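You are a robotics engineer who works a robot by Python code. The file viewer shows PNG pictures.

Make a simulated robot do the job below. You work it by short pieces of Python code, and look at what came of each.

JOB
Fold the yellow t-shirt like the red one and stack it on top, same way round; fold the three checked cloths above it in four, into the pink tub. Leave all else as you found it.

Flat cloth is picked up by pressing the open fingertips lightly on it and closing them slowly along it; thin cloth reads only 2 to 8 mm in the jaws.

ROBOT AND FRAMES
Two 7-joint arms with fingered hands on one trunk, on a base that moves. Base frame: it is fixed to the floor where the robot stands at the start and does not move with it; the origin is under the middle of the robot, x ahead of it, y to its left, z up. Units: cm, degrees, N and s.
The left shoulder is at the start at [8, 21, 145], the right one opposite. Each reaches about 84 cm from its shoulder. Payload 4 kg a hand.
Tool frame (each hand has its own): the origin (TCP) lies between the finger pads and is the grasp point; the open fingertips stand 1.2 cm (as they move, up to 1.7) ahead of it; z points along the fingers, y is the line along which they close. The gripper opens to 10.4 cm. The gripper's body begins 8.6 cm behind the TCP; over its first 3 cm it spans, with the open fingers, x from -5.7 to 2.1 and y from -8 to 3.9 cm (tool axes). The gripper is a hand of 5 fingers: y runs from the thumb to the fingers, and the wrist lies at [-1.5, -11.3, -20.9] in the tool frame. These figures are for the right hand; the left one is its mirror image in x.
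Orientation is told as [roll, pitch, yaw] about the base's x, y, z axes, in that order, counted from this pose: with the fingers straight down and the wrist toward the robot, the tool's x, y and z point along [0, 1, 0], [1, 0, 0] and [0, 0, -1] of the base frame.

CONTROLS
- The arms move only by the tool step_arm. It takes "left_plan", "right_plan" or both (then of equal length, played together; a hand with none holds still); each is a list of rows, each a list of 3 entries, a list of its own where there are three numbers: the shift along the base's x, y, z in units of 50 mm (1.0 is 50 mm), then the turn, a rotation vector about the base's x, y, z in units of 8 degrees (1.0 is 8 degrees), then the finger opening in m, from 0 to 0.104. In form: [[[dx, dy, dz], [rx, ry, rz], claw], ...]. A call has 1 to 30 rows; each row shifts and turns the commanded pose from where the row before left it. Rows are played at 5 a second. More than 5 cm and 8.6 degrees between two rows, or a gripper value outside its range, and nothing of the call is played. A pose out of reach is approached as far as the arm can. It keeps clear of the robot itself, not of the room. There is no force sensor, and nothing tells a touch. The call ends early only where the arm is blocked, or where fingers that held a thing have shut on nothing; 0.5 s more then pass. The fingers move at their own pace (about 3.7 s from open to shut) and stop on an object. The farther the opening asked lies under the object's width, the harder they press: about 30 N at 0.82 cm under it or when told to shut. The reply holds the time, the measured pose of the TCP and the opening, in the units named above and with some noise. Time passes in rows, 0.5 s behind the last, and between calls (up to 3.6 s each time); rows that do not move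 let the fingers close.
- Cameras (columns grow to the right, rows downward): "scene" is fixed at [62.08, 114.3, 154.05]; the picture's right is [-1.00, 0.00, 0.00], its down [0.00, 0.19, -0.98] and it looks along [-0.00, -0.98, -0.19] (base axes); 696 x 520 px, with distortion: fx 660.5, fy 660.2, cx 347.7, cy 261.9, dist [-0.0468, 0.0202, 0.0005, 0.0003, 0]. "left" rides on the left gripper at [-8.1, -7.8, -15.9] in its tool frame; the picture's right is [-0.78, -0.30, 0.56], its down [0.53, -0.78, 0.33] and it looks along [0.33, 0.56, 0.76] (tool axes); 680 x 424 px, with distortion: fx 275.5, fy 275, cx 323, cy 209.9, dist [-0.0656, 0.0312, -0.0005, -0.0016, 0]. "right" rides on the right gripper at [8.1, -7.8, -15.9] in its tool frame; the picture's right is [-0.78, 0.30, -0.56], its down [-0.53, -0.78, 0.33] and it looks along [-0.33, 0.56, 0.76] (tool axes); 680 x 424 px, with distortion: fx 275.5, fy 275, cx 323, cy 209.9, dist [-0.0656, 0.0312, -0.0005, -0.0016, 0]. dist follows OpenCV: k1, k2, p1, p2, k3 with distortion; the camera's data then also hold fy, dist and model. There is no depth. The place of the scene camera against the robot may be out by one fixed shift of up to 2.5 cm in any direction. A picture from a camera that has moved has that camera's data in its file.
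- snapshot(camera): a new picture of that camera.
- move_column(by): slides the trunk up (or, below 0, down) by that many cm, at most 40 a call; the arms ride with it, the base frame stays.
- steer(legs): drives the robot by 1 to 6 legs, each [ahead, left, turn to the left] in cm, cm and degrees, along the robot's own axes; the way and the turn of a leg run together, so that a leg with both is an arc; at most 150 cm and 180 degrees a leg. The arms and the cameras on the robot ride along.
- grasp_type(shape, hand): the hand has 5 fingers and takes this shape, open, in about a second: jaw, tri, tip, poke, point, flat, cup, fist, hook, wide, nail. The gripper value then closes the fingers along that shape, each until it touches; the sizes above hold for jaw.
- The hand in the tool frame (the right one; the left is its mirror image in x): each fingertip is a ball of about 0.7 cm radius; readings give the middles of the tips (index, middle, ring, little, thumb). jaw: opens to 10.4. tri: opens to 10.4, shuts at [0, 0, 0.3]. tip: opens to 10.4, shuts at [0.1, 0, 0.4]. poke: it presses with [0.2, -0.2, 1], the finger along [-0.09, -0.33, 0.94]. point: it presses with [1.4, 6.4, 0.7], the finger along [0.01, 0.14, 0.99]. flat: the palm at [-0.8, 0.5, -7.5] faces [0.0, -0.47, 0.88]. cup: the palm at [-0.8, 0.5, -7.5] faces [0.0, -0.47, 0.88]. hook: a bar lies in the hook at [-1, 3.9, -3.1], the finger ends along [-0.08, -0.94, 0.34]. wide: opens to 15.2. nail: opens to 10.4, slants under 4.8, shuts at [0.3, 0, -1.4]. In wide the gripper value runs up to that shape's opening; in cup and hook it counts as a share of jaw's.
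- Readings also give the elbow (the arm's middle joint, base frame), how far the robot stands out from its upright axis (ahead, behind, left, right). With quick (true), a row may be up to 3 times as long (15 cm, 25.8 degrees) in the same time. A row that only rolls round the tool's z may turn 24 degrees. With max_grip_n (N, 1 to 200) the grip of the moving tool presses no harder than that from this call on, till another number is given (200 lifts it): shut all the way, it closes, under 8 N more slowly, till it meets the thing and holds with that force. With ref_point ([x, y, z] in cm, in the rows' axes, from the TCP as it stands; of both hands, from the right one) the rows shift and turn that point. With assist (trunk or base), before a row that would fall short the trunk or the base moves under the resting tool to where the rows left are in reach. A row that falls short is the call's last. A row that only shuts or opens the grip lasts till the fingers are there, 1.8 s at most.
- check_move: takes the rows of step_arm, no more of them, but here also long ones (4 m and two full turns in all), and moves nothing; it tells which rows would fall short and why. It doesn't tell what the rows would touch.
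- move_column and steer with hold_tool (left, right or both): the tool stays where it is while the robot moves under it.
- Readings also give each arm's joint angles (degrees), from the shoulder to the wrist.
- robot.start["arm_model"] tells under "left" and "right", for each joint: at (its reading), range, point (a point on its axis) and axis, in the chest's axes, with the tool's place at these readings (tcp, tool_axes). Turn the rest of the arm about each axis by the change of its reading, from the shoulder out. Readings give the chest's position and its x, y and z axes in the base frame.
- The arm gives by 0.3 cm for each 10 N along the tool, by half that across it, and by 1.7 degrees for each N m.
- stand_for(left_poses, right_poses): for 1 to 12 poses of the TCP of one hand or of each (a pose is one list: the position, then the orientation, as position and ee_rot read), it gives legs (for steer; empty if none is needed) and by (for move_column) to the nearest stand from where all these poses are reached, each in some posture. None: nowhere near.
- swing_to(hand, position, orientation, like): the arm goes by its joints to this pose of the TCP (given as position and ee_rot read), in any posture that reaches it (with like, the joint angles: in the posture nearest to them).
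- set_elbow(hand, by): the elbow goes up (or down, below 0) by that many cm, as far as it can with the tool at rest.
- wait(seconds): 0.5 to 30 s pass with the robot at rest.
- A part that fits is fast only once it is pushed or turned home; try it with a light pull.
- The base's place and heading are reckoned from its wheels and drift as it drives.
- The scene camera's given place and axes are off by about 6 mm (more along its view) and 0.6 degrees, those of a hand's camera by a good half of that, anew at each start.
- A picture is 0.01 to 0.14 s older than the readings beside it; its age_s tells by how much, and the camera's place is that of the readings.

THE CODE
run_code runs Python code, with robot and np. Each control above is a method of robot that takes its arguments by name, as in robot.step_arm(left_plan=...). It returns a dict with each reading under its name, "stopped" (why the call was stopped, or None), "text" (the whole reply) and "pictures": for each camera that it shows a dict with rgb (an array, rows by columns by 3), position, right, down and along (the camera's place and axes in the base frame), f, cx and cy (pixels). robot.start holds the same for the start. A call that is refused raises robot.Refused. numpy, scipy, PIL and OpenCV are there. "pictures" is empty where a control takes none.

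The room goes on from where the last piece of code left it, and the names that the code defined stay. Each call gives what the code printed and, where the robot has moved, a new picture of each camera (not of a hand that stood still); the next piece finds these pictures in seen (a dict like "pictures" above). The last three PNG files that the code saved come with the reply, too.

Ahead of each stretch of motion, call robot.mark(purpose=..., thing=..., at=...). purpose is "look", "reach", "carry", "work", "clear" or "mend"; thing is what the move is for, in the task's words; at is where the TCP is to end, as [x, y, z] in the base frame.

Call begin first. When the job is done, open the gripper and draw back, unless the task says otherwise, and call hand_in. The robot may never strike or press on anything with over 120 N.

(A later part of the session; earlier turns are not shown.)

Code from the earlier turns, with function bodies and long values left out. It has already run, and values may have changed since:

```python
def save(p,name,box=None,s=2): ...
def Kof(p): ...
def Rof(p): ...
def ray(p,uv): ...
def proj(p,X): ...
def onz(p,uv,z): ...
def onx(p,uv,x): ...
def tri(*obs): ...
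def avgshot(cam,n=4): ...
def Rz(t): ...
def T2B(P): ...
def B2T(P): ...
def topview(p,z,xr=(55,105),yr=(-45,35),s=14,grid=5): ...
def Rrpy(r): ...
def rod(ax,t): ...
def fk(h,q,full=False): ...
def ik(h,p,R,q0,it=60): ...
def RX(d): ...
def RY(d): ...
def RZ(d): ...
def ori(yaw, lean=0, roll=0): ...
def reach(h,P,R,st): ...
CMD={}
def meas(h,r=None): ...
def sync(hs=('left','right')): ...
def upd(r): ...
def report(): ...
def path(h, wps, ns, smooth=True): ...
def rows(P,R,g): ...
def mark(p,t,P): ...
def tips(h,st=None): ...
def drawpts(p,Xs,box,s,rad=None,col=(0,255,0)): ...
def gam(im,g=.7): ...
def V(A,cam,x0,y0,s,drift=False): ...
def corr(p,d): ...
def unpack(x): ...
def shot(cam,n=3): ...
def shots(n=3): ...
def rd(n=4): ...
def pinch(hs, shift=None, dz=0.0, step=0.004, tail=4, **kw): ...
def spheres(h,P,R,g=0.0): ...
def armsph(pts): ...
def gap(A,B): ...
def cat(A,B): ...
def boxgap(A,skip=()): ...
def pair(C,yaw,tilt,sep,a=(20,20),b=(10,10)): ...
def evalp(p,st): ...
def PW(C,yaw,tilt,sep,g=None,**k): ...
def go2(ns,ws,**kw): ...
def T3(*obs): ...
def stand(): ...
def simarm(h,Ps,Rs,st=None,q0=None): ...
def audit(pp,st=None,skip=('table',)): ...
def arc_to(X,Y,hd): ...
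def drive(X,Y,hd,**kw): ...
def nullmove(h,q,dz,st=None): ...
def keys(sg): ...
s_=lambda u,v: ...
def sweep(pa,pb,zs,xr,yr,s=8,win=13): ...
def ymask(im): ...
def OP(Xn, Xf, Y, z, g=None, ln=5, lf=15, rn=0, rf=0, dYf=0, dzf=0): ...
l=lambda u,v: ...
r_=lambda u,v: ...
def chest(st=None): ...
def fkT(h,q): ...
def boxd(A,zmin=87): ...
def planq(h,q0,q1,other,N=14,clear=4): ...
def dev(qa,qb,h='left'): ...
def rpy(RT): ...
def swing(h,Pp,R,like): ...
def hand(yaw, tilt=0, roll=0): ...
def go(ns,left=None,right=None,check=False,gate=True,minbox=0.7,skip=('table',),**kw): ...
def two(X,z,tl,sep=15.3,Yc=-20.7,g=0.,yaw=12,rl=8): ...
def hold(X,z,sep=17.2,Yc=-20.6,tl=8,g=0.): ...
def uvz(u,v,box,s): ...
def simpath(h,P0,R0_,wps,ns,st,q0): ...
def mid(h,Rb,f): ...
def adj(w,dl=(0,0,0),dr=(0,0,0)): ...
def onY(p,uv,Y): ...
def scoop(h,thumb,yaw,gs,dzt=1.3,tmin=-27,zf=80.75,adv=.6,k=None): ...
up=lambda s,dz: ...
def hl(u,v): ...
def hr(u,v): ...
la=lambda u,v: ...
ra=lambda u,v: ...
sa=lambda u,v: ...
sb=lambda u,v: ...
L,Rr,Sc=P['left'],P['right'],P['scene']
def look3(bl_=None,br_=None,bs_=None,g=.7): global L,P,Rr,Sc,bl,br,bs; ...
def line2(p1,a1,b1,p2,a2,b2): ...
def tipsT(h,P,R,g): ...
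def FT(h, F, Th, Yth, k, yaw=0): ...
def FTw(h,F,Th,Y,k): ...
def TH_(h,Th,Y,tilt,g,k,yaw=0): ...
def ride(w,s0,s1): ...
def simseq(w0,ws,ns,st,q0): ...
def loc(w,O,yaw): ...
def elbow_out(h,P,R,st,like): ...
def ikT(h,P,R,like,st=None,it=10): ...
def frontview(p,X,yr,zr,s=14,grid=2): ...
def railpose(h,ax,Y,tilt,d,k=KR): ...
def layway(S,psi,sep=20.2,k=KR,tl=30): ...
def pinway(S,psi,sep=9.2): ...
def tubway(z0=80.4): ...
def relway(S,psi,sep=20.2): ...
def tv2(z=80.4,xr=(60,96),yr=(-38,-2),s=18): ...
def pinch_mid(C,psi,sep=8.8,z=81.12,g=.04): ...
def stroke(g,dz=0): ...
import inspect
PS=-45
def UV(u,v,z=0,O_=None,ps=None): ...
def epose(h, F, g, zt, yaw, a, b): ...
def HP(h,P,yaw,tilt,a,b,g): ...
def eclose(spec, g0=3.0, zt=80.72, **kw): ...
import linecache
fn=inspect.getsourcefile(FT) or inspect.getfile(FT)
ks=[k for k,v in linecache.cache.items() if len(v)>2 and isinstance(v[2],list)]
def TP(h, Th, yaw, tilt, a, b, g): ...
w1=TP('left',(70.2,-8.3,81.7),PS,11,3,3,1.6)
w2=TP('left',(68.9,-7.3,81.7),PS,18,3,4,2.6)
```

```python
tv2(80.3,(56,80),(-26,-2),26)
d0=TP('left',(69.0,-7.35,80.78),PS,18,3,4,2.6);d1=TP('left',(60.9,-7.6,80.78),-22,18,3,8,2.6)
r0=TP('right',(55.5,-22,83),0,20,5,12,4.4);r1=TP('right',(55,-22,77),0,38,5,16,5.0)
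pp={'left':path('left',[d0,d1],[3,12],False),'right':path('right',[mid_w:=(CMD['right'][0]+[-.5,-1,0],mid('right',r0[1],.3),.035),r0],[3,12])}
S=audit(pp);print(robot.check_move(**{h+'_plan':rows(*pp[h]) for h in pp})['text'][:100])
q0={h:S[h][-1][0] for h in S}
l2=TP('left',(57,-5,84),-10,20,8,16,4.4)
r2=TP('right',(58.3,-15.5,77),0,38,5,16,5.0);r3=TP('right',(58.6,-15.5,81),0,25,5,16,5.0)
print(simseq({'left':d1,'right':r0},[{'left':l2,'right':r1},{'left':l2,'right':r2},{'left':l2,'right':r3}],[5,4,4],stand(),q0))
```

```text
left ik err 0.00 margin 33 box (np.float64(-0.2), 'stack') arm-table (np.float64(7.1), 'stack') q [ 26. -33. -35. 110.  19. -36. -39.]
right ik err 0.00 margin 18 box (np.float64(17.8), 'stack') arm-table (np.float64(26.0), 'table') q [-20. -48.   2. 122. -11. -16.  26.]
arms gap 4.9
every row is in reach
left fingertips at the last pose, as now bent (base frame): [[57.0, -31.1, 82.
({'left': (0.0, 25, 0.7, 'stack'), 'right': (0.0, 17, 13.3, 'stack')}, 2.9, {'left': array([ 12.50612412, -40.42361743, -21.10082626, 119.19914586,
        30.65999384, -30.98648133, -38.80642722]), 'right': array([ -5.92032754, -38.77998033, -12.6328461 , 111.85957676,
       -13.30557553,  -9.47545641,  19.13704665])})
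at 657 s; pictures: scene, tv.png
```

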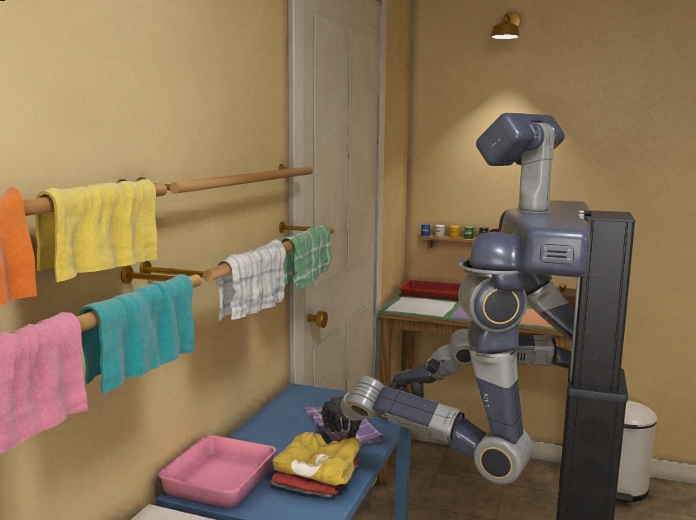

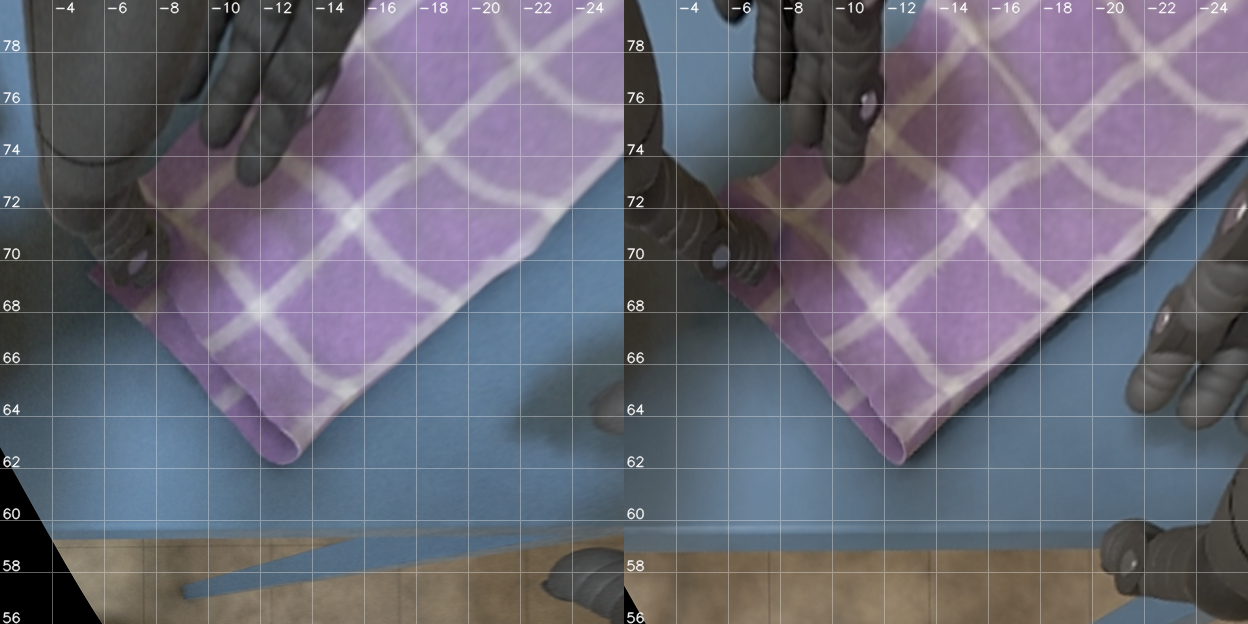

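```python
d0=TP('left',(68.85,-7.45,80.78),PS,18,3,4,2.6);d1=TP('left',(61.2,-7.9,80.78),-24,18,3,8,2.6)
mark('work','purple checked cloth',d1[0])
r=go([3,12],left=[d0,d1],right=[mid_w,r0],minbox=-.5,smooth=False)
print(B2T(tips('left')).round(2).tolist())
look3(((180,60,560,400),2.5),((100,60,420,340),3),None);tv2(80.3,(52,90),(-34,0),18)
```

```text
t 660.8 stopped None base [27.1 -8.8] 0.3 chest z 124.12
left [62.87 -8.68 81.92] err [-0.05  0.07  0.24] [-0.2 -0.2  0.1] w 2.86 elbow [ 19.   5. 100.] q [ 28. -32. -35. 110.  22. -38. -42.]
right [ 58.17 -21.82  84.2 ] err [-0.04 -0.02 -0.1 ] [-0.1 -0.2 -0.4] w 4.24 elbow [ 13. -37. 106.] q [-18. -48.   1. 122. -10. -15.  22.]
[[64.39, -10.19, 82.27], [65.1, -8.67, 82.08], [65.87, -7.08, 82.22], [66.49, -5.66, 83.26], [61.06, -7.84, 80.88]]
at 661 s; pictures: scene, right, left, r.png, s.png, tv.png
```

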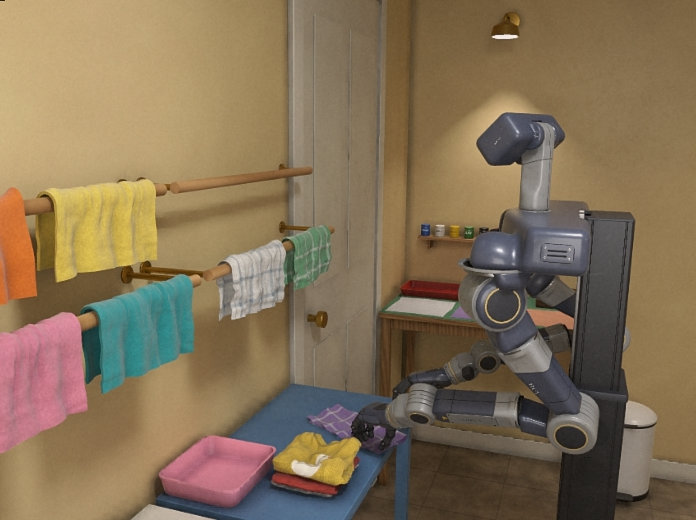

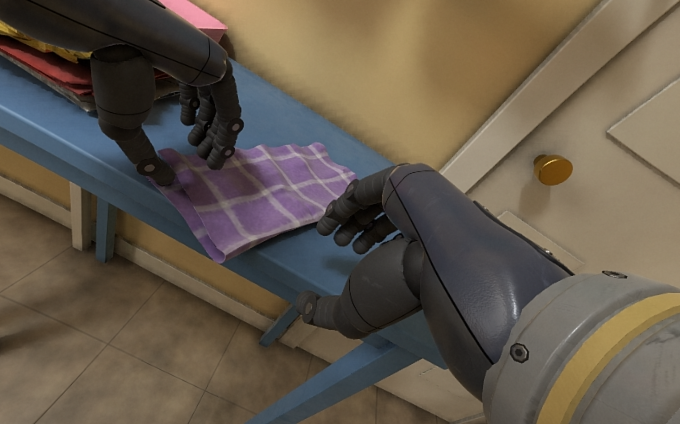

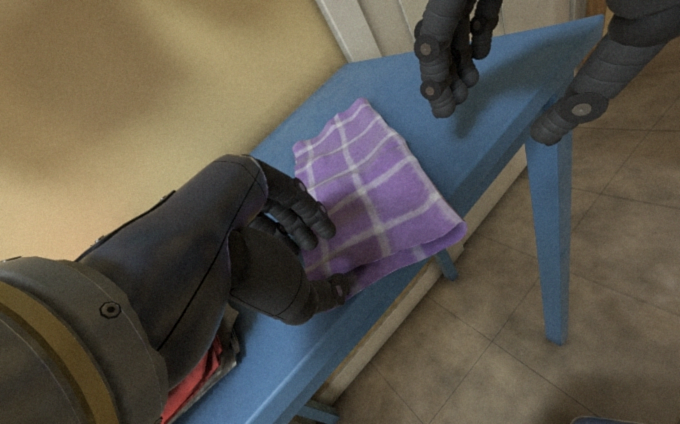

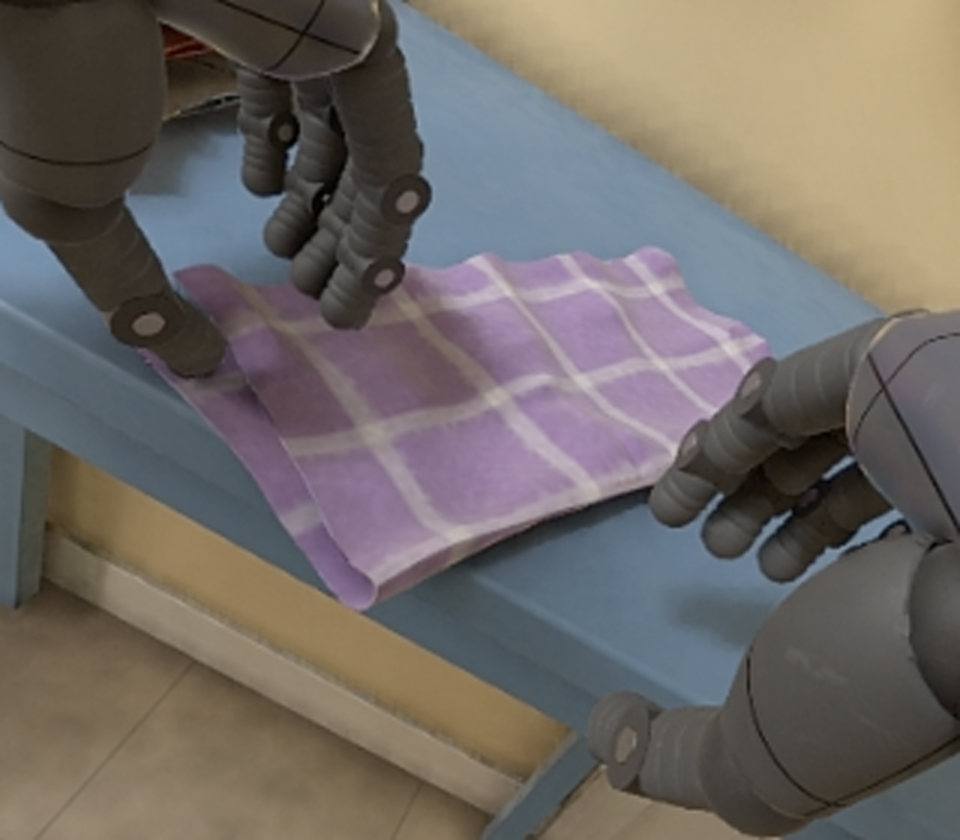

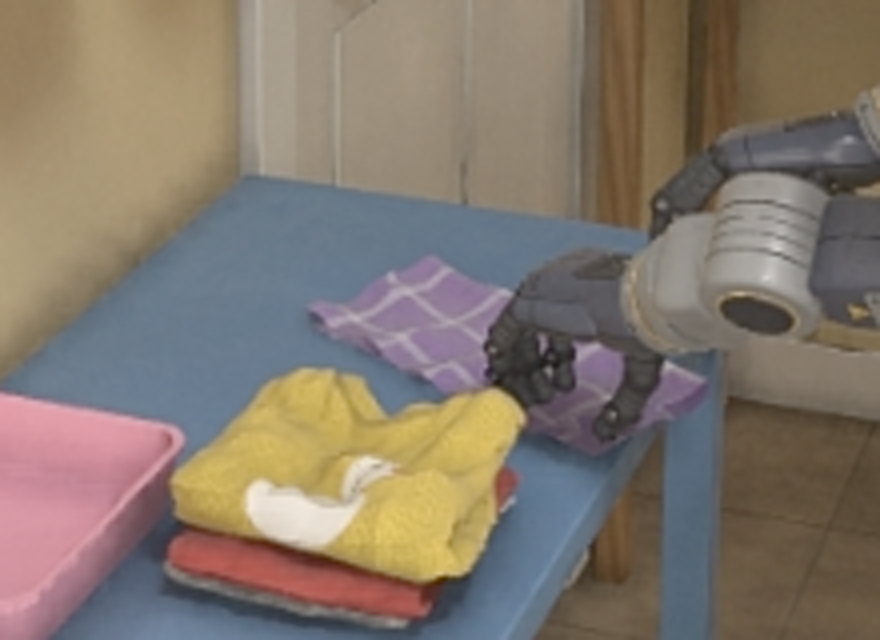

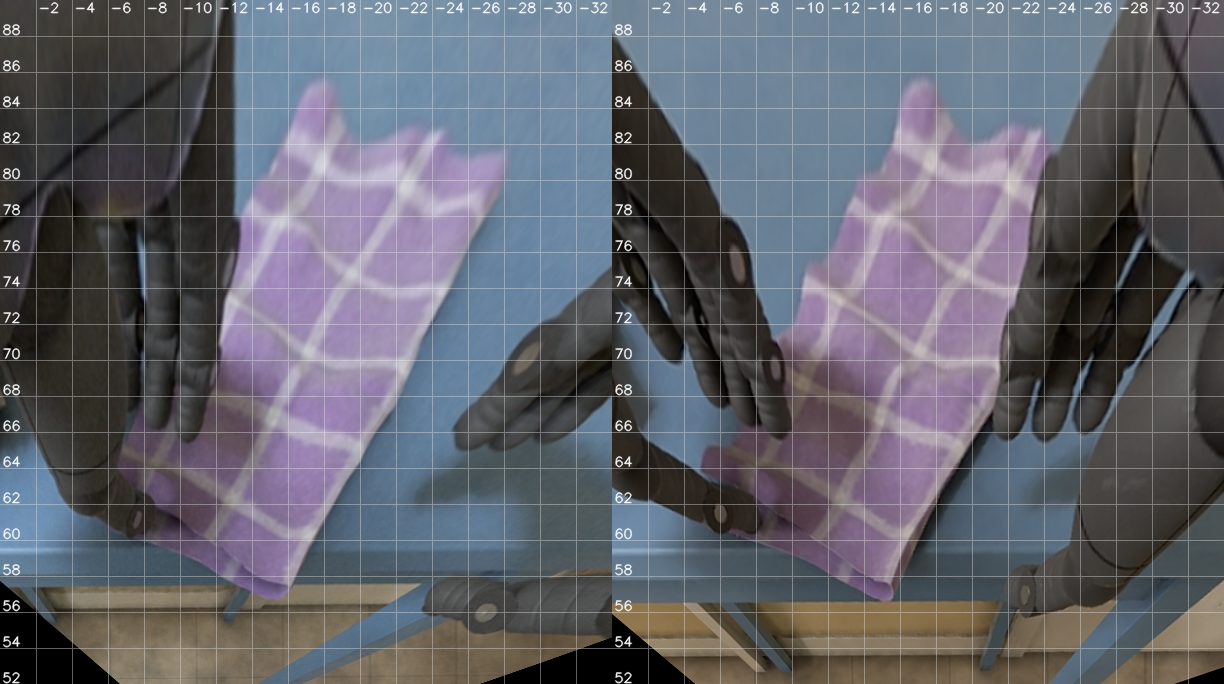

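```python
ps=-22
sq=[((54.3,-18.5,79.8),-12,38,8,18,4.6),((55.3,-14.2,77.8),ps,50,10,22,4.6),((58.3,-14.3,78.0),ps,50,10,22,4.6),((58.55,-14.35,81.0),ps,42,10,22,4.6)]
wr=[TP('right',*s) for s in sq]
for w in wr: print(w[0].round(1),tipsT('right',w[0],w[1],w[2]*100).round(1).tolist())
ns=[4,4,3,4]
pp={'right':path('right',wr,ns),'left':path('left',[(None,)]*4,ns)}
S=audit(pp);print([round(float(gap(a[3],b[3])),1) for a,b in zip(S['left'],S['right'])],[round(s[2]) for s in S['right']])
print(robot.check_move(right_plan=rows(*pp['right']))['text'][:200])
w=TP('right',(58.7,-14.35,81.1),ps,40,10,22,.3);print(tipsT('right',w[0],w[1],.3).round(1).tolist())
```

```text
[ 56.5 -18.6  82. ] [[59.0, -18.1, 83.7], [59.2, -19.7, 83.4], [59.1, -21.4, 83.5], [58.3, -23.2, 84.4], [54.3, -18.5, 79.8]]
[ 57.  -14.4  80.4] [[59.0, -14.0, 82.7], [59.1, -15.7, 82.5], [58.9, -17.4, 82.6], [57.7, -19.0, 83.3], [55.3, -14.2, 77.8]]
[ 60.  -14.5  80.6] [[62.0, -14.1, 82.9], [62.1, -15.8, 82.7], [61.9, -17.5, 82.8], [60.7, -19.1, 83.5], [58.3, -14.3, 78.0]]
[ 60.5 -14.7  83.4] [[62.9, -14.4, 85.3], [62.9, -16.1, 85.0], [62.7, -17.8, 85.1], [61.7, -19.4, 85.9], [58.6, -14.4, 81.0]]
right ik err 0.00 margin 12 box (np.float64(12.7), 'stack') arm-table (np.float64(22.7), 'table') q [ 24. -50. -27.  97.  -8.  31.  -5.]
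left ik err 0.00 margin 35 box (np.float64(0.8), 'stack') arm-table (np.float64(15.2), 'stack') q [ 25. -30. -35. 109.  21. -37. -39.]
arms gap 2.4
[5.6, 5.3, 5.4, 5.9, 6.6, 7.0, 7.3, 6.3, 5.8, 5.6, 5.1, 4.5, 4.3, 4.1, 3.9, 2.4] [18, 15, 13, 12, 13, 13, 14, 15, 17, 18, 20, 21, 20, 19, 18, 16]
every row is in reach
right fingertips at the last pose, as now bent (base frame): [[54.1, -35.0, 85.2], [53.6, -36.6, 84.9], [52.8, -38.0, 84.9], [51.5, -39.4, 85.6], [50.2, -33.5, 81.0]]
[[60.1, -14.0, 82.4], [60.1, -15.6, 82.0], [59.9, -17.3, 82.1], [58.9, -19.0, 82.9], [58.7, -14.4, 81.1]]
at 661 s; pictures: scene
```

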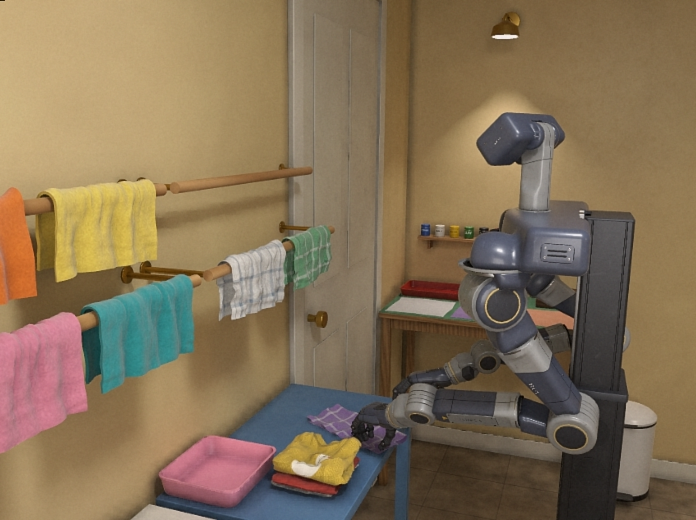

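```python
mark('reach','purple checked cloth',(59.4,-14.5,81.7))
wr[3]=TP('right',(58.55,-14.35,80.9),ps,44,10,22,4.6)
r=go(ns,right=wr)
print(B2T(tips('right')).round(2).tolist())
look3(((280,100,560,340),3.5),((160,100,420,340),3.5),None)
```

```text
t 664.6 stopped None base [27.1 -8.8] 0.3 chest z 124.09
left [62.78 -8.64 81.92] err [-0.14  0.11  0.24] [-0.1 -0.1  0.1] w 2.7 elbow [ 19.   5. 100.] q [ 28. -32. -35. 110.  22. -38. -42.]
right [ 60.4  -14.65  83.27] err [-0.05  0.03 -0.06] [-0.1  0.1 -0.1] w 4.39 elbow [ 13. -23. 105.] q [ 20. -48. -27.  95.   1.  34. -12.]
[[62.78, -14.32, 85.28], [62.73, -15.99, 85.09], [62.52, -17.64, 85.07], [61.75, -19.39, 85.74], [58.58, -14.42, 80.87]]
at 665 s; pictures: scene, right, l.png, r.png, s.png
```

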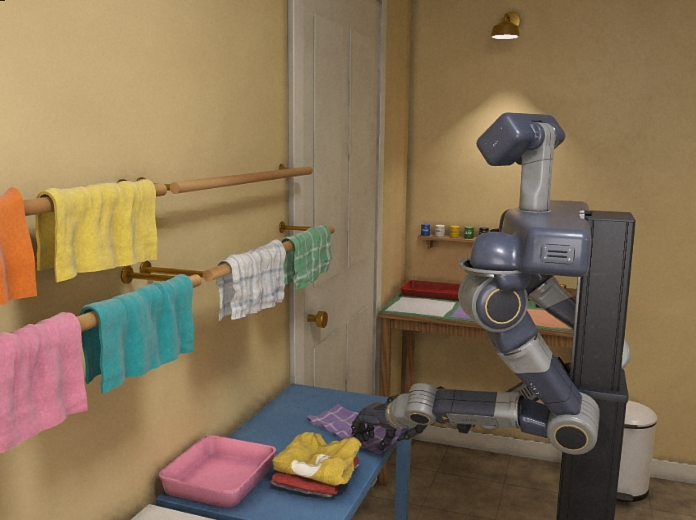

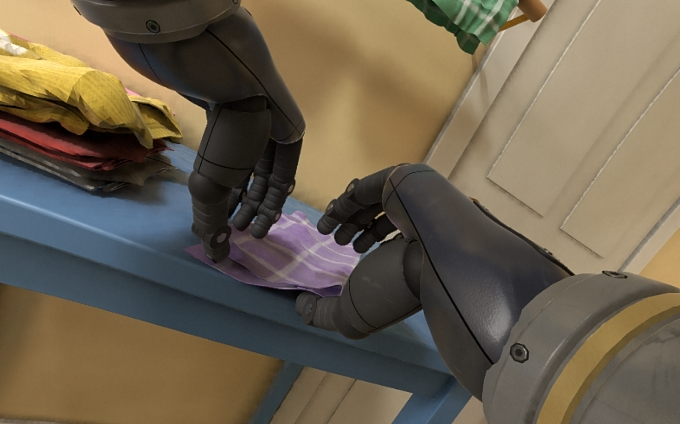

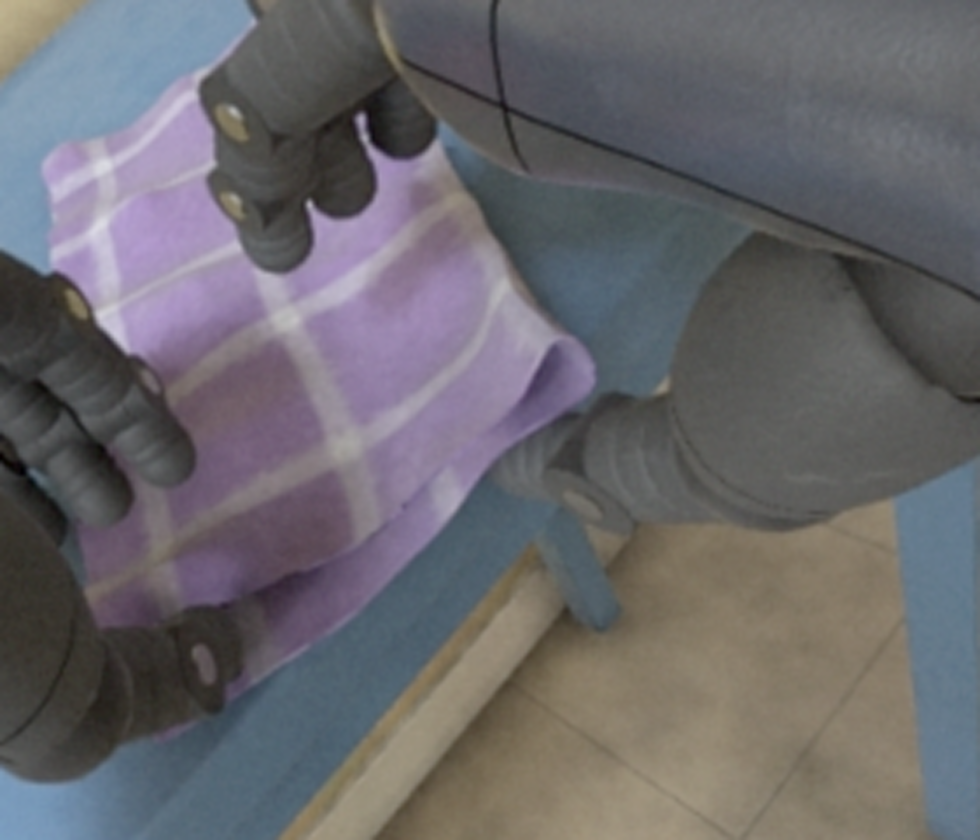

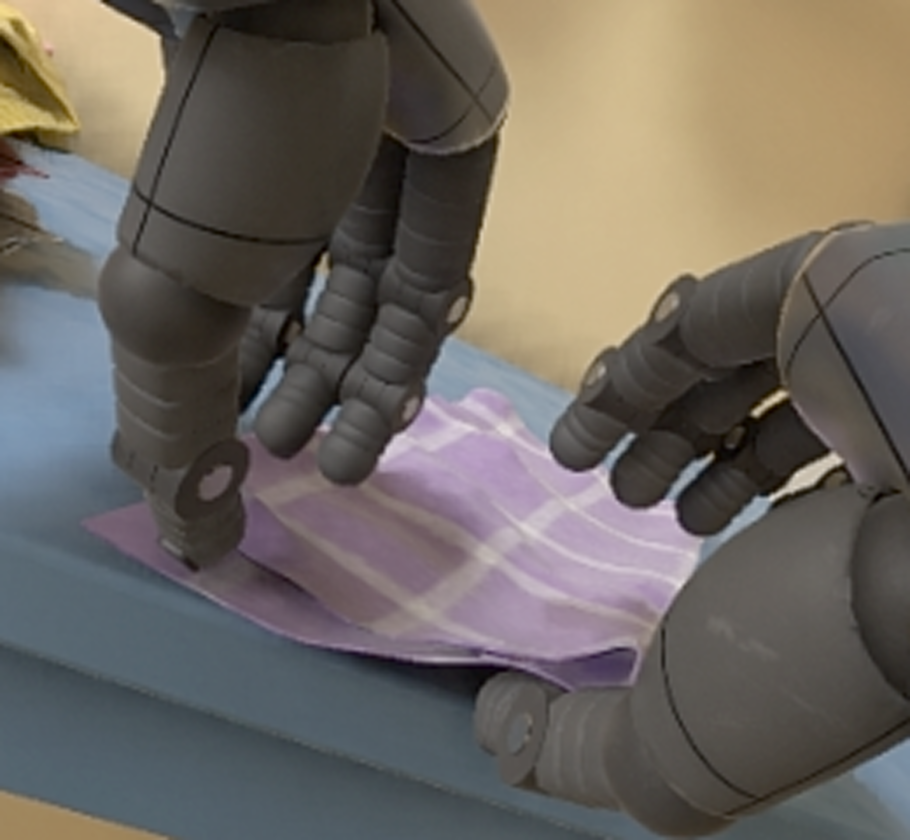

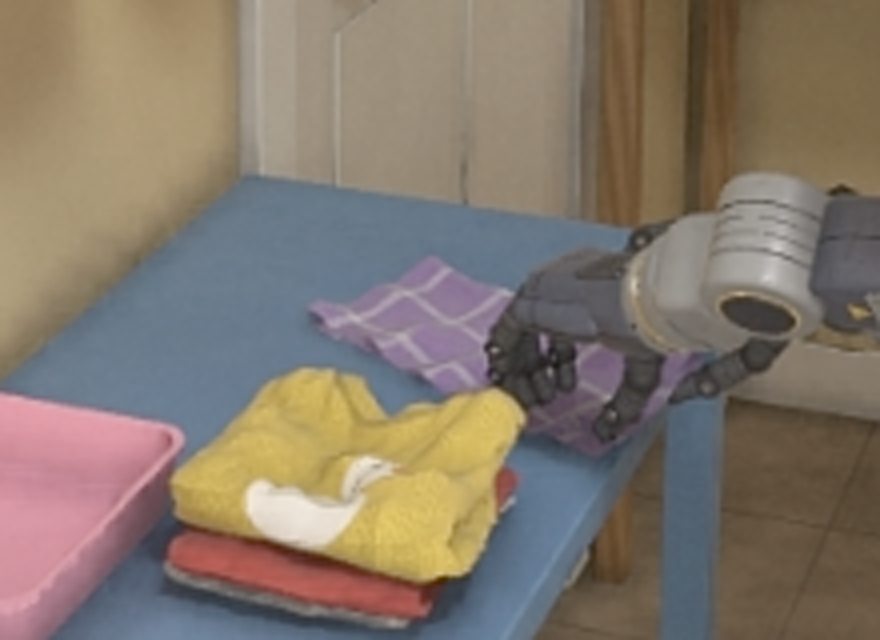

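```python
def tclose(spec,g0,**kw):
    # spec: hand -> (thumb start, thumb end, yaw, tilt, a, b); thumb (nearly) stands, fingers come to it
    gs=list(np.arange(g0-.45,1.25,-.45));cmd=gs+[0,0,0,0];act=gs+[gs[-1]-.5,.45,.3,.3]
    W={}
    for h,(T0,T1,yaw,tl,a,b) in spec.items():
        W[h]=[]
        for i,(gc,ga) in enumerate(zip(cmd,act)):
            f=min(1,(i+1)/3);w=TP(h,np.array(T0)*(1-f)+np.array(T1)*f,yaw,tl,a,b,ga);W[h].append((w[0],w[1],gc/100))
    r=go([1]*len(cmd),gate=False,**W,**kw)
    for h in spec: print(h,B2T(tips(h)).round(2).tolist())
    return r
r=tclose({'right':((58.55,-14.35,80.9),(59.35,-14.8,81.3),ps,44,10,22)},4.4,max_grip_n=13)
look3()
```

```text
t 667.1 stopped None base [27.1 -8.8] 0.3 chest z 124.09
left [62.79 -8.63 81.94] err [-0.13  0.12  0.26] [-0.1 -0.1  0.1] w 2.52 elbow [ 19.   5. 100.] q [ 28. -32. -35. 110.  22. -38. -42.]
right [ 59.77 -14.95  82.14] err [-0.04 -0.03 -0.02] [-0.2 -0.  -0.1] w 0.0 elbow [ 13. -23. 105.] q [ 18. -47. -26.  92.   1.  36. -11.]
right [[60.28, -14.26, 82.25], [60.35, -16.04, 81.87], [59.79, -17.55, 81.76], [58.96, -19.42, 82.52], [59.33, -14.76, 81.18]]
at 667 s; pictures: scene, right, l.png, r.png, s.png
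```

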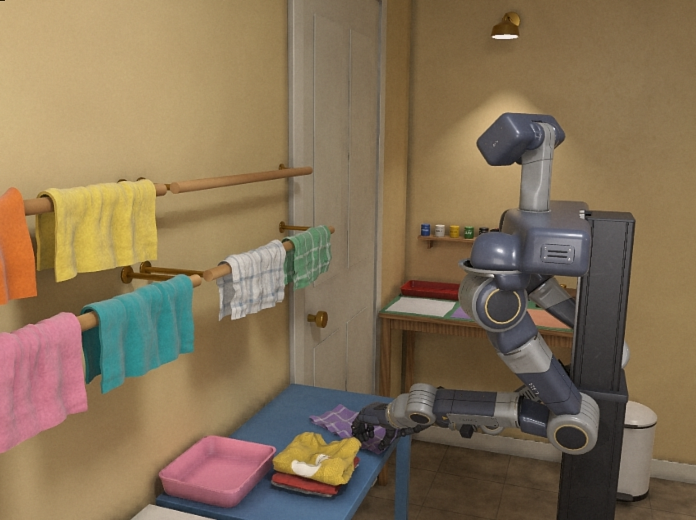

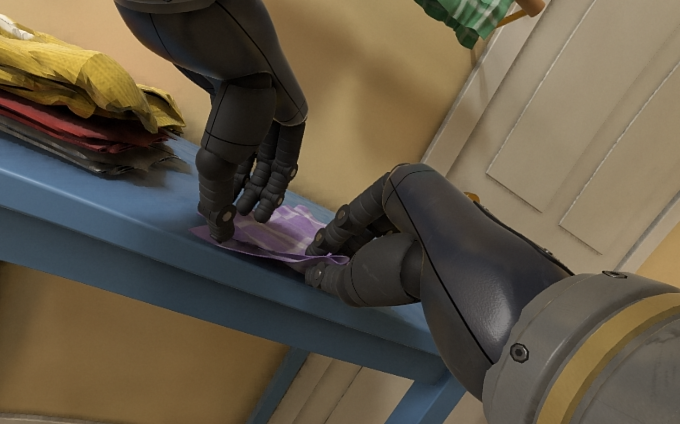

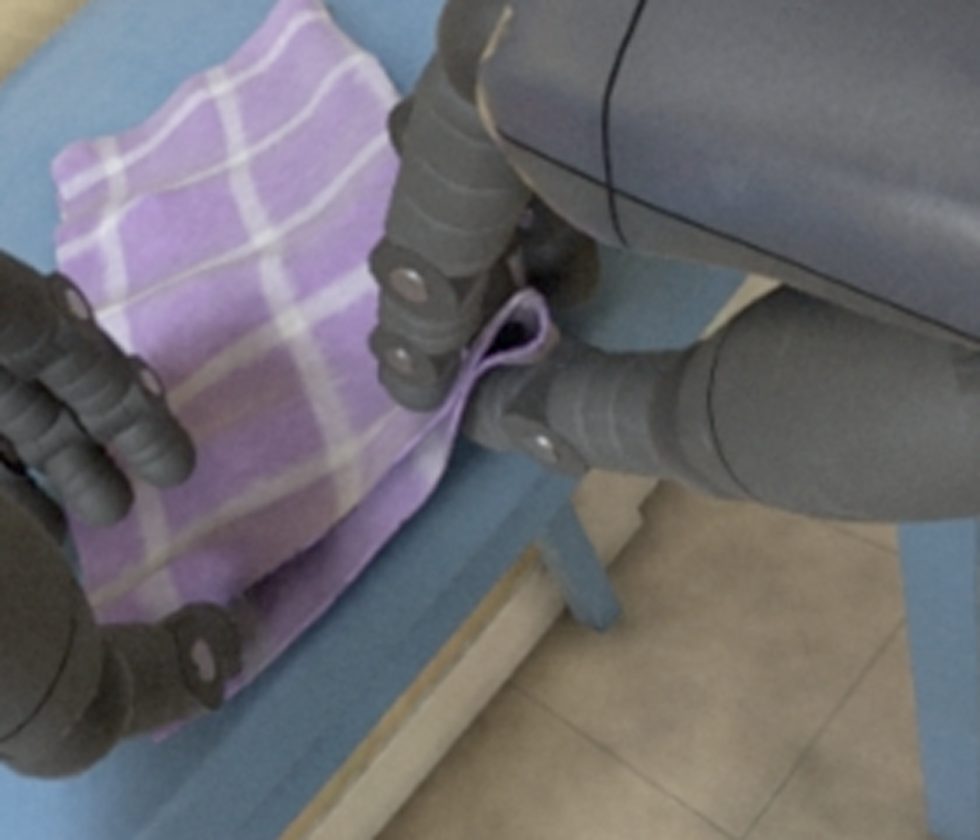

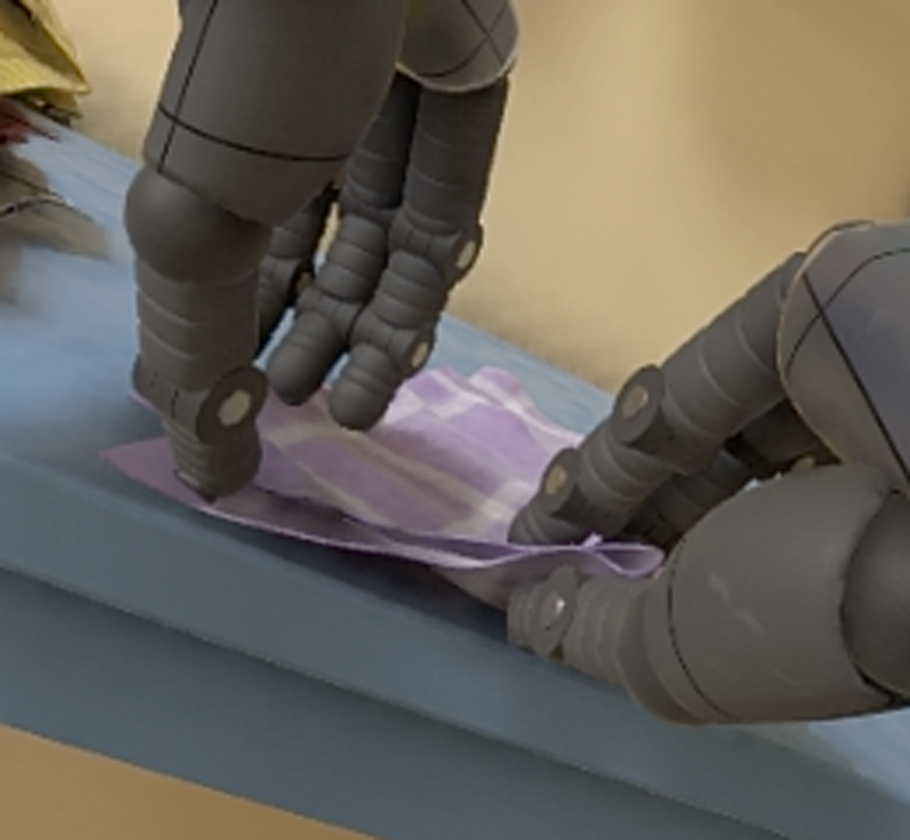

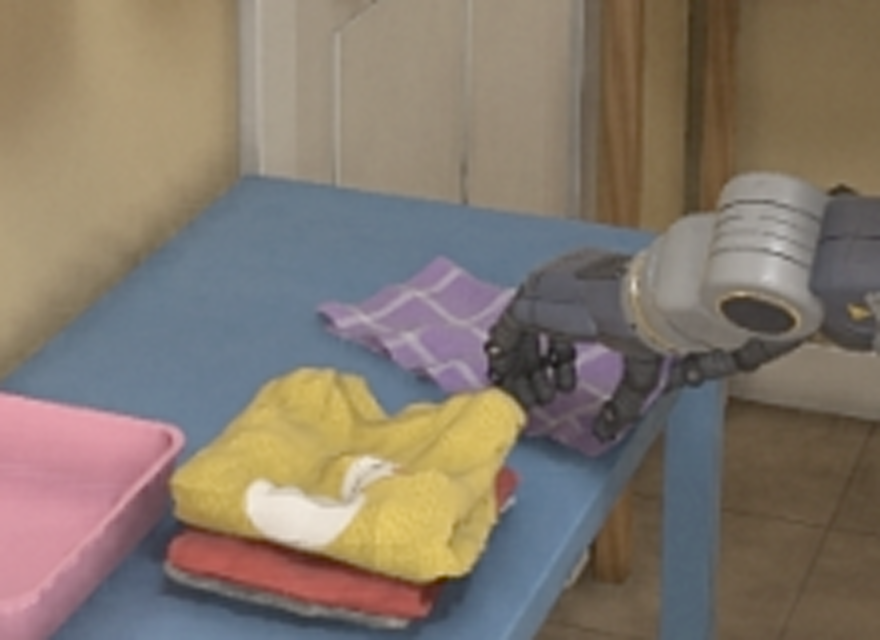

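```python
R1=TP('right',(57.4,-21.6,81.2),0,42,10,22,.3);R1=(R1[0],R1[1],0.)
l1=TP('left',(60.6,-7.2,82.8),-20,20,4,10,3.2);l2=TP('left',(55.0,-8.5,82.5),-8,32,8,18,4.6);l3=TP('left',(53.8,-11.5,78.8),0,46,10,22,4.6)
c=CMD['right'];rr=[(c[0],c[1],0.),(c[0]*.45+R1[0]*.55,mid('right',R1[1],.55),0.),R1]
ns=[2,7,6]
pp={'left':path('left',[l1,l2,l3],ns),'right':path('right',rr,ns)}
S=audit(pp);gp=[round(float(gap(a[3],b[3])),1) for a,b in zip(S['left'],S['right'])];print(gp)
print(robot.check_move(**{h+'_plan':rows(*pp[h]) for h in pp})['text'][:200])
```

```text
left ik err 0.00 margin 24 box (np.float64(0.8), 'stack') arm-table (np.float64(15.2), 'stack') q [-32. -32. -23.  88.  45.  43. -40.]
right ik err 0.00 margin 18 box (np.float64(13.2), 'stack') arm-table (np.float64(22.9), 'table') q [-30. -48.   7.  98.   2.  32.  14.]
arms gap 3.5
[4.4, 5.1, 5.3, 4.9, 4.3, 3.8, 3.5, 3.5, 3.6, 3.8, 3.8, 3.7, 3.8, 3.9, 4.3, 4.8]
every row is in reach
left fingertips at the last pose, as now bent (base frame): [[49.1, -31.5, 82.6], [50.3, -30.3, 82.4], [51.2, -28.8, 82.4], [51.7, -27.2, 83.1], [47.3, -29.5, 79.5]]
right finger
at 667 s; pictures: scene
```

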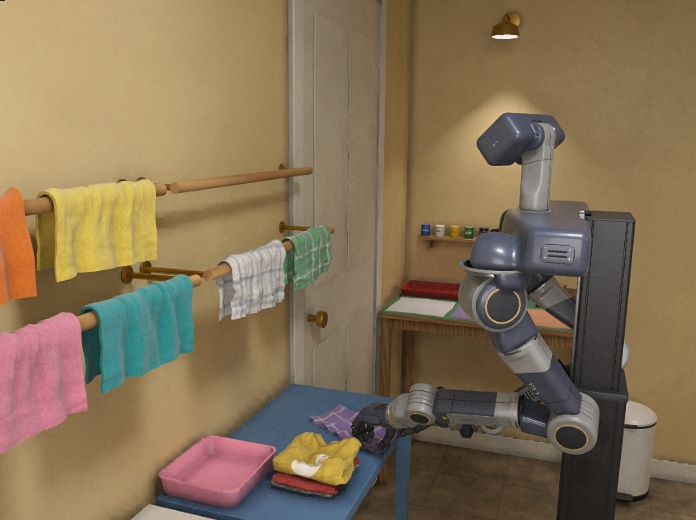

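```python
mark('work','purple checked cloth',R1[0])
r=go(ns,left=[l1,l2,l3],right=rr,minbox=0)
look3(((240,100,560,380),3),((130,100,430,360),3),None);tv2(80.5,(52,88),(-32,-4),22)
```

```text
t 671.4 stopped None base [27.1 -8.8] 0.3 chest z 124.07
left [ 55.62 -11.84  81.3 ] err [0.01 0.07 0.  ] [-0.2  0.3 -0. ] w 4.55 elbow [ 21.  22. 100.] q [-32. -32. -23.  89.  45.  43. -40.]
right [ 57.85 -21.61  81.97] err [-0.05 -0.07 -0.07] [ 0.  -0.1 -0.2] w 0.0 elbow [ 14. -40. 105.] q [-27. -48.   7.  98.  -3.  32.  17.]
at 671 s; pictures: scene, right, left, r.png, s.png, tv.png
```

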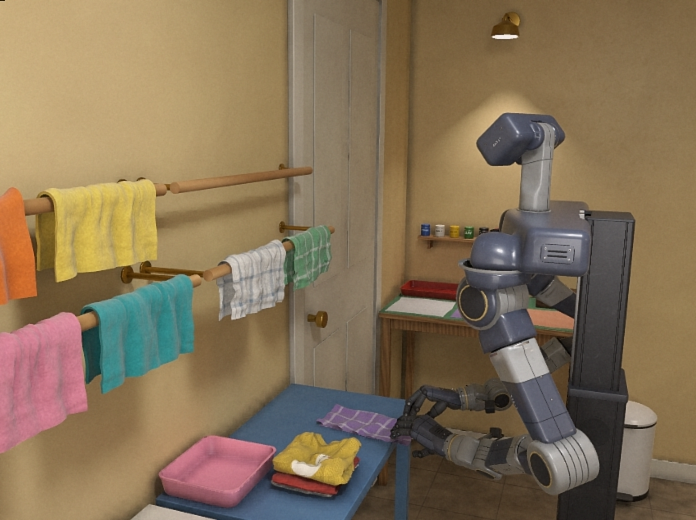

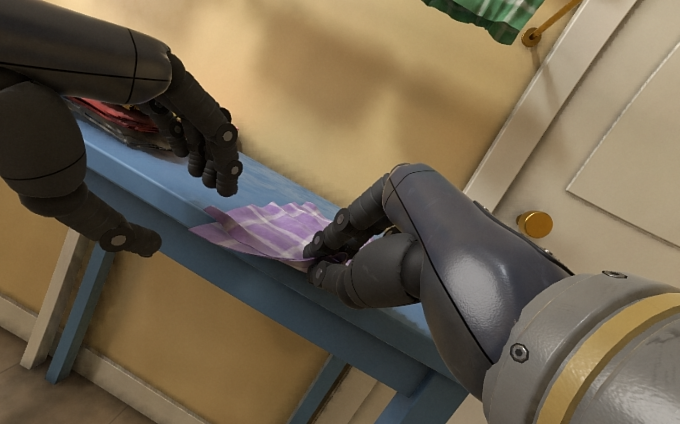

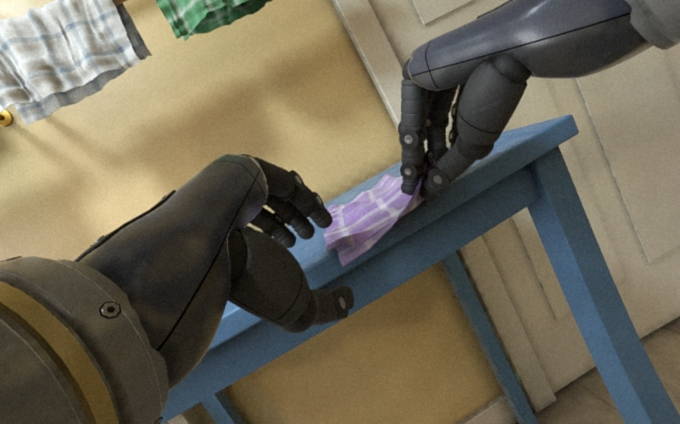

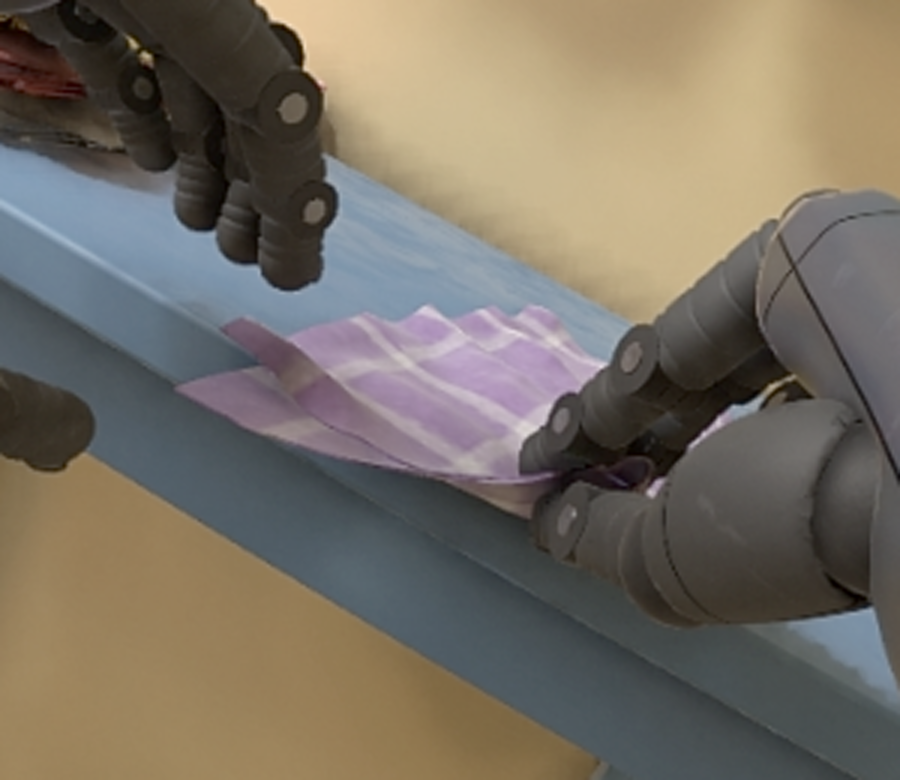

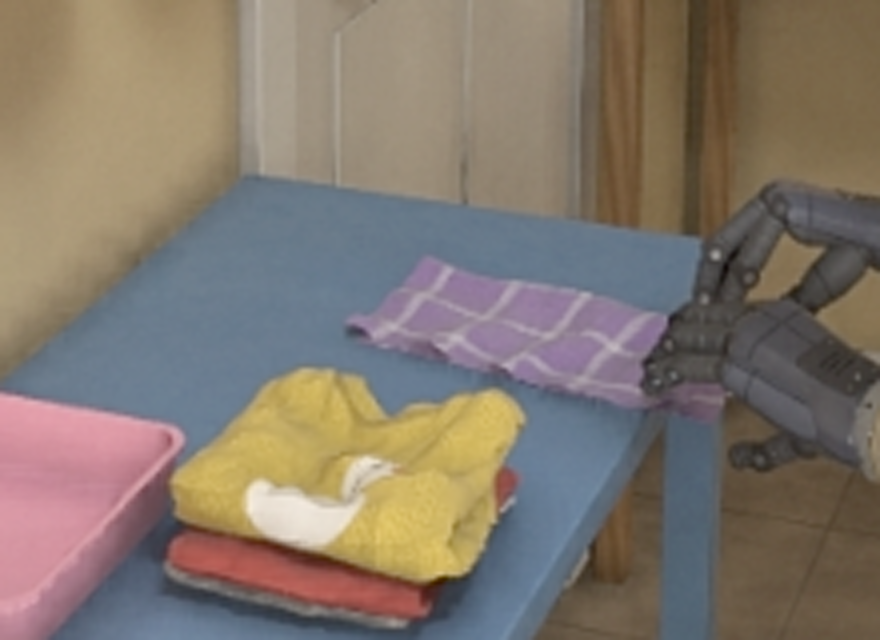

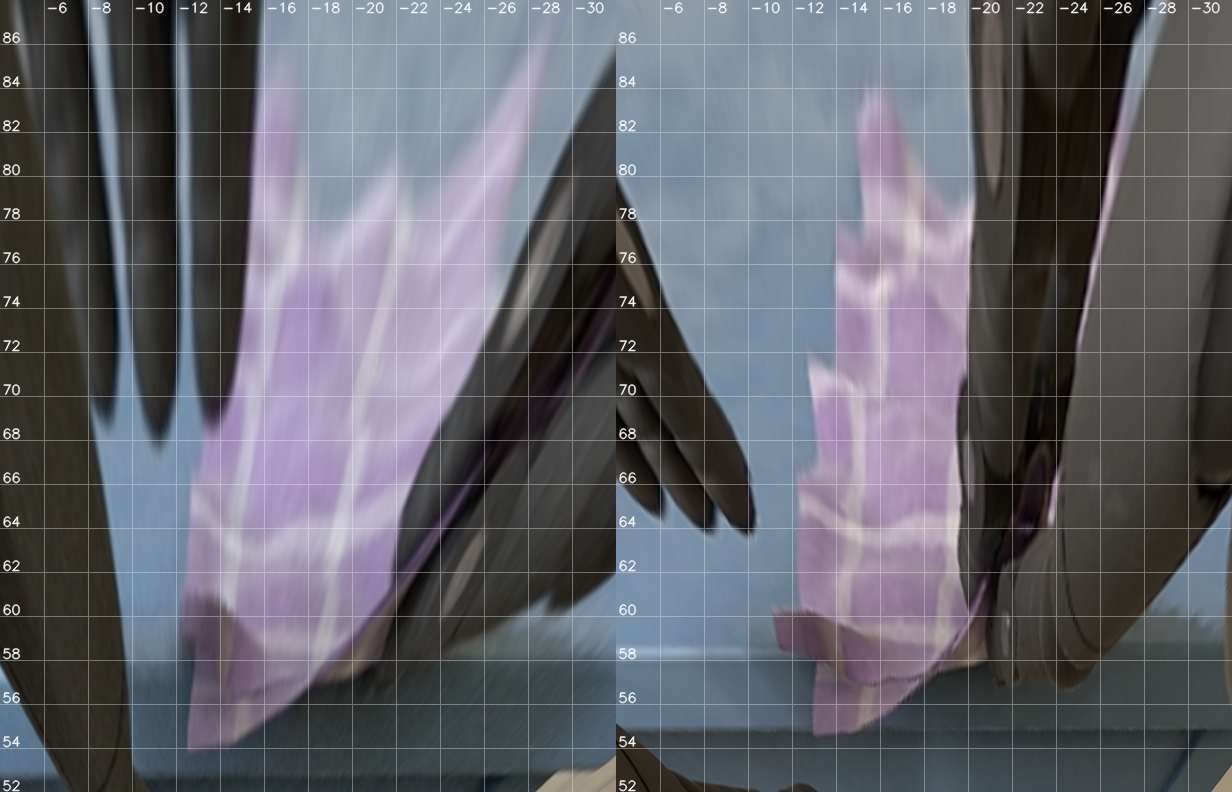

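```python
print(T3((L,(342,266)),(Rr,(188.3,229.3))));print(T3((L,(327,248)),(Rr,(203.3,209.3))))
save(gam(L['rgb'],.7),'l.png',(280,150,460,300),6)
```

```text
(array([ 55.5, -12.6,  80. ]), [0.03, 0.03])
(array([ 56.9, -12.3,  81.2]), [0.03, 0.03])
at 671 s; pictures: l.png
```

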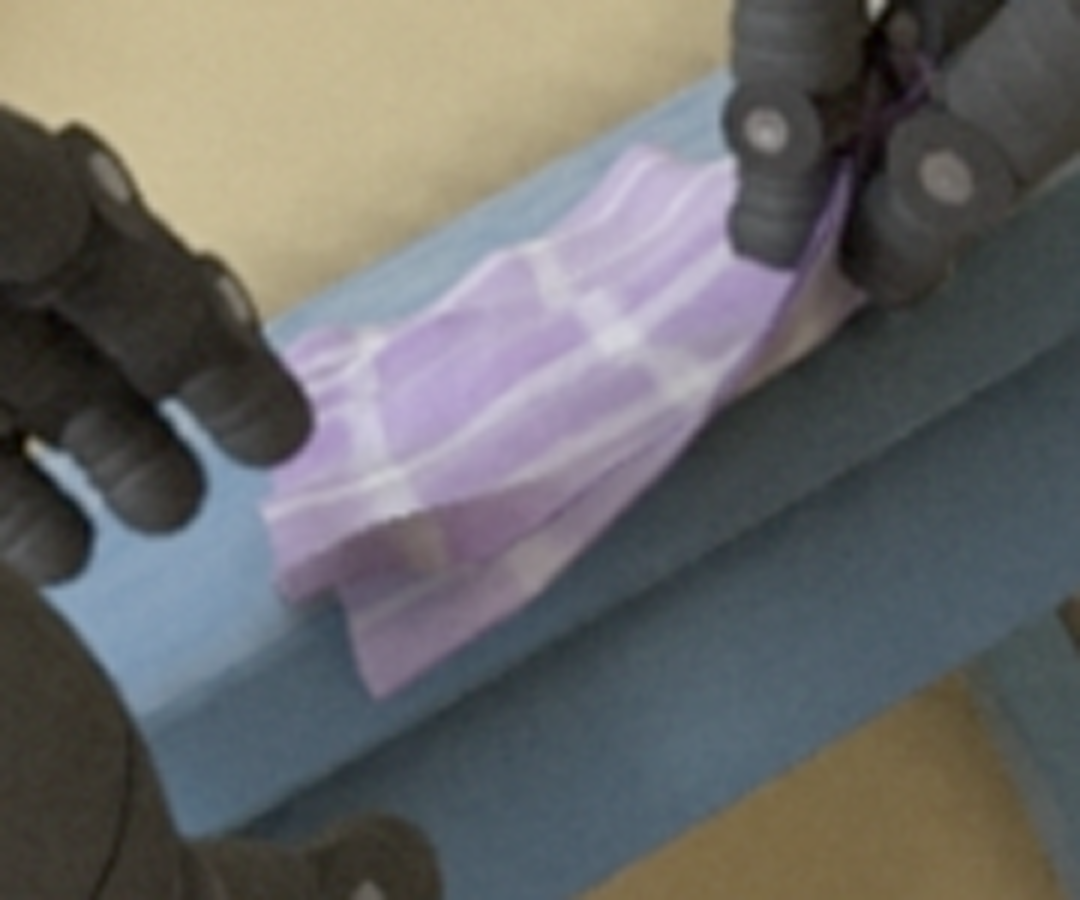

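```python
sq=[((55.6,-13.9,78.1),0,50,10,22,4.6),((58.2,-14.3,78.3),0,50,10,22,4.6),((58.3,-14.3,80.9),0,44,10,22,4.6)]
wl=[TP('left',*s) for s in sq];ns=[3,3,4]
pp={'left':path('left',wl,ns),'right':path('right',[(None,)]*3,ns)}
S=audit(pp);gp=[round(float(gap(a[3],b[3])),1) for a,b in zip(S['left'],S['right'])];print(gp)
if min(gp)>0.8:
    mark('reach','purple checked cloth',(59,-14.4,82))
    r=go(ns,left=wl)
    print(B2T(tips('left')).round(2).tolist())
    look3(((250,150,460,330),5),((160,130,400,330),4),None)
```

```text
left ik err 0.00 margin 34 box (np.float64(7.3), 'stack') arm-table (np.float64(19.6), 'table') q [-24. -26. -27.  92.  53.  33. -50.]
right ik err 0.00 margin 18 box (np.float64(20.2), 'stack') arm-table (np.float64(23.0), 'table') q [-26. -48.   7.  99.  -5.  32.  19.]
arms gap 1.7
[4.8, 3.9, 3.3, 3.0, 2.7, 2.6, 2.5, 2.2, 1.9, 1.7, 1.7]
t 673.8 stopped None base [27.1 -8.8] 0.3 chest z 124.07
left [ 60.26 -14.64  83.33] err [ 0.07  0.06 -0.  ] [-0.1  0.2  0.1] w 4.55 elbow [22. 19. 98.] q [-23. -26. -27.  92.  52.  32. -49.]
right [ 57.85 -21.62  81.97] err [-0.05 -0.08 -0.07] [ 0.  -0.1 -0.2] w 0.0 elbow [ 14. -40. 105.] q [-27. -48.   7.  98.  -3.  32.  17.]
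[[62.3, -15.77, 85.39], [63.01, -14.25, 85.09], [63.31, -12.54, 85.16], [63.25, -10.82, 85.83], [58.47, -14.2, 80.88]]
at 674 s; pictures: scene, left, l.png, r.png, s.png
```

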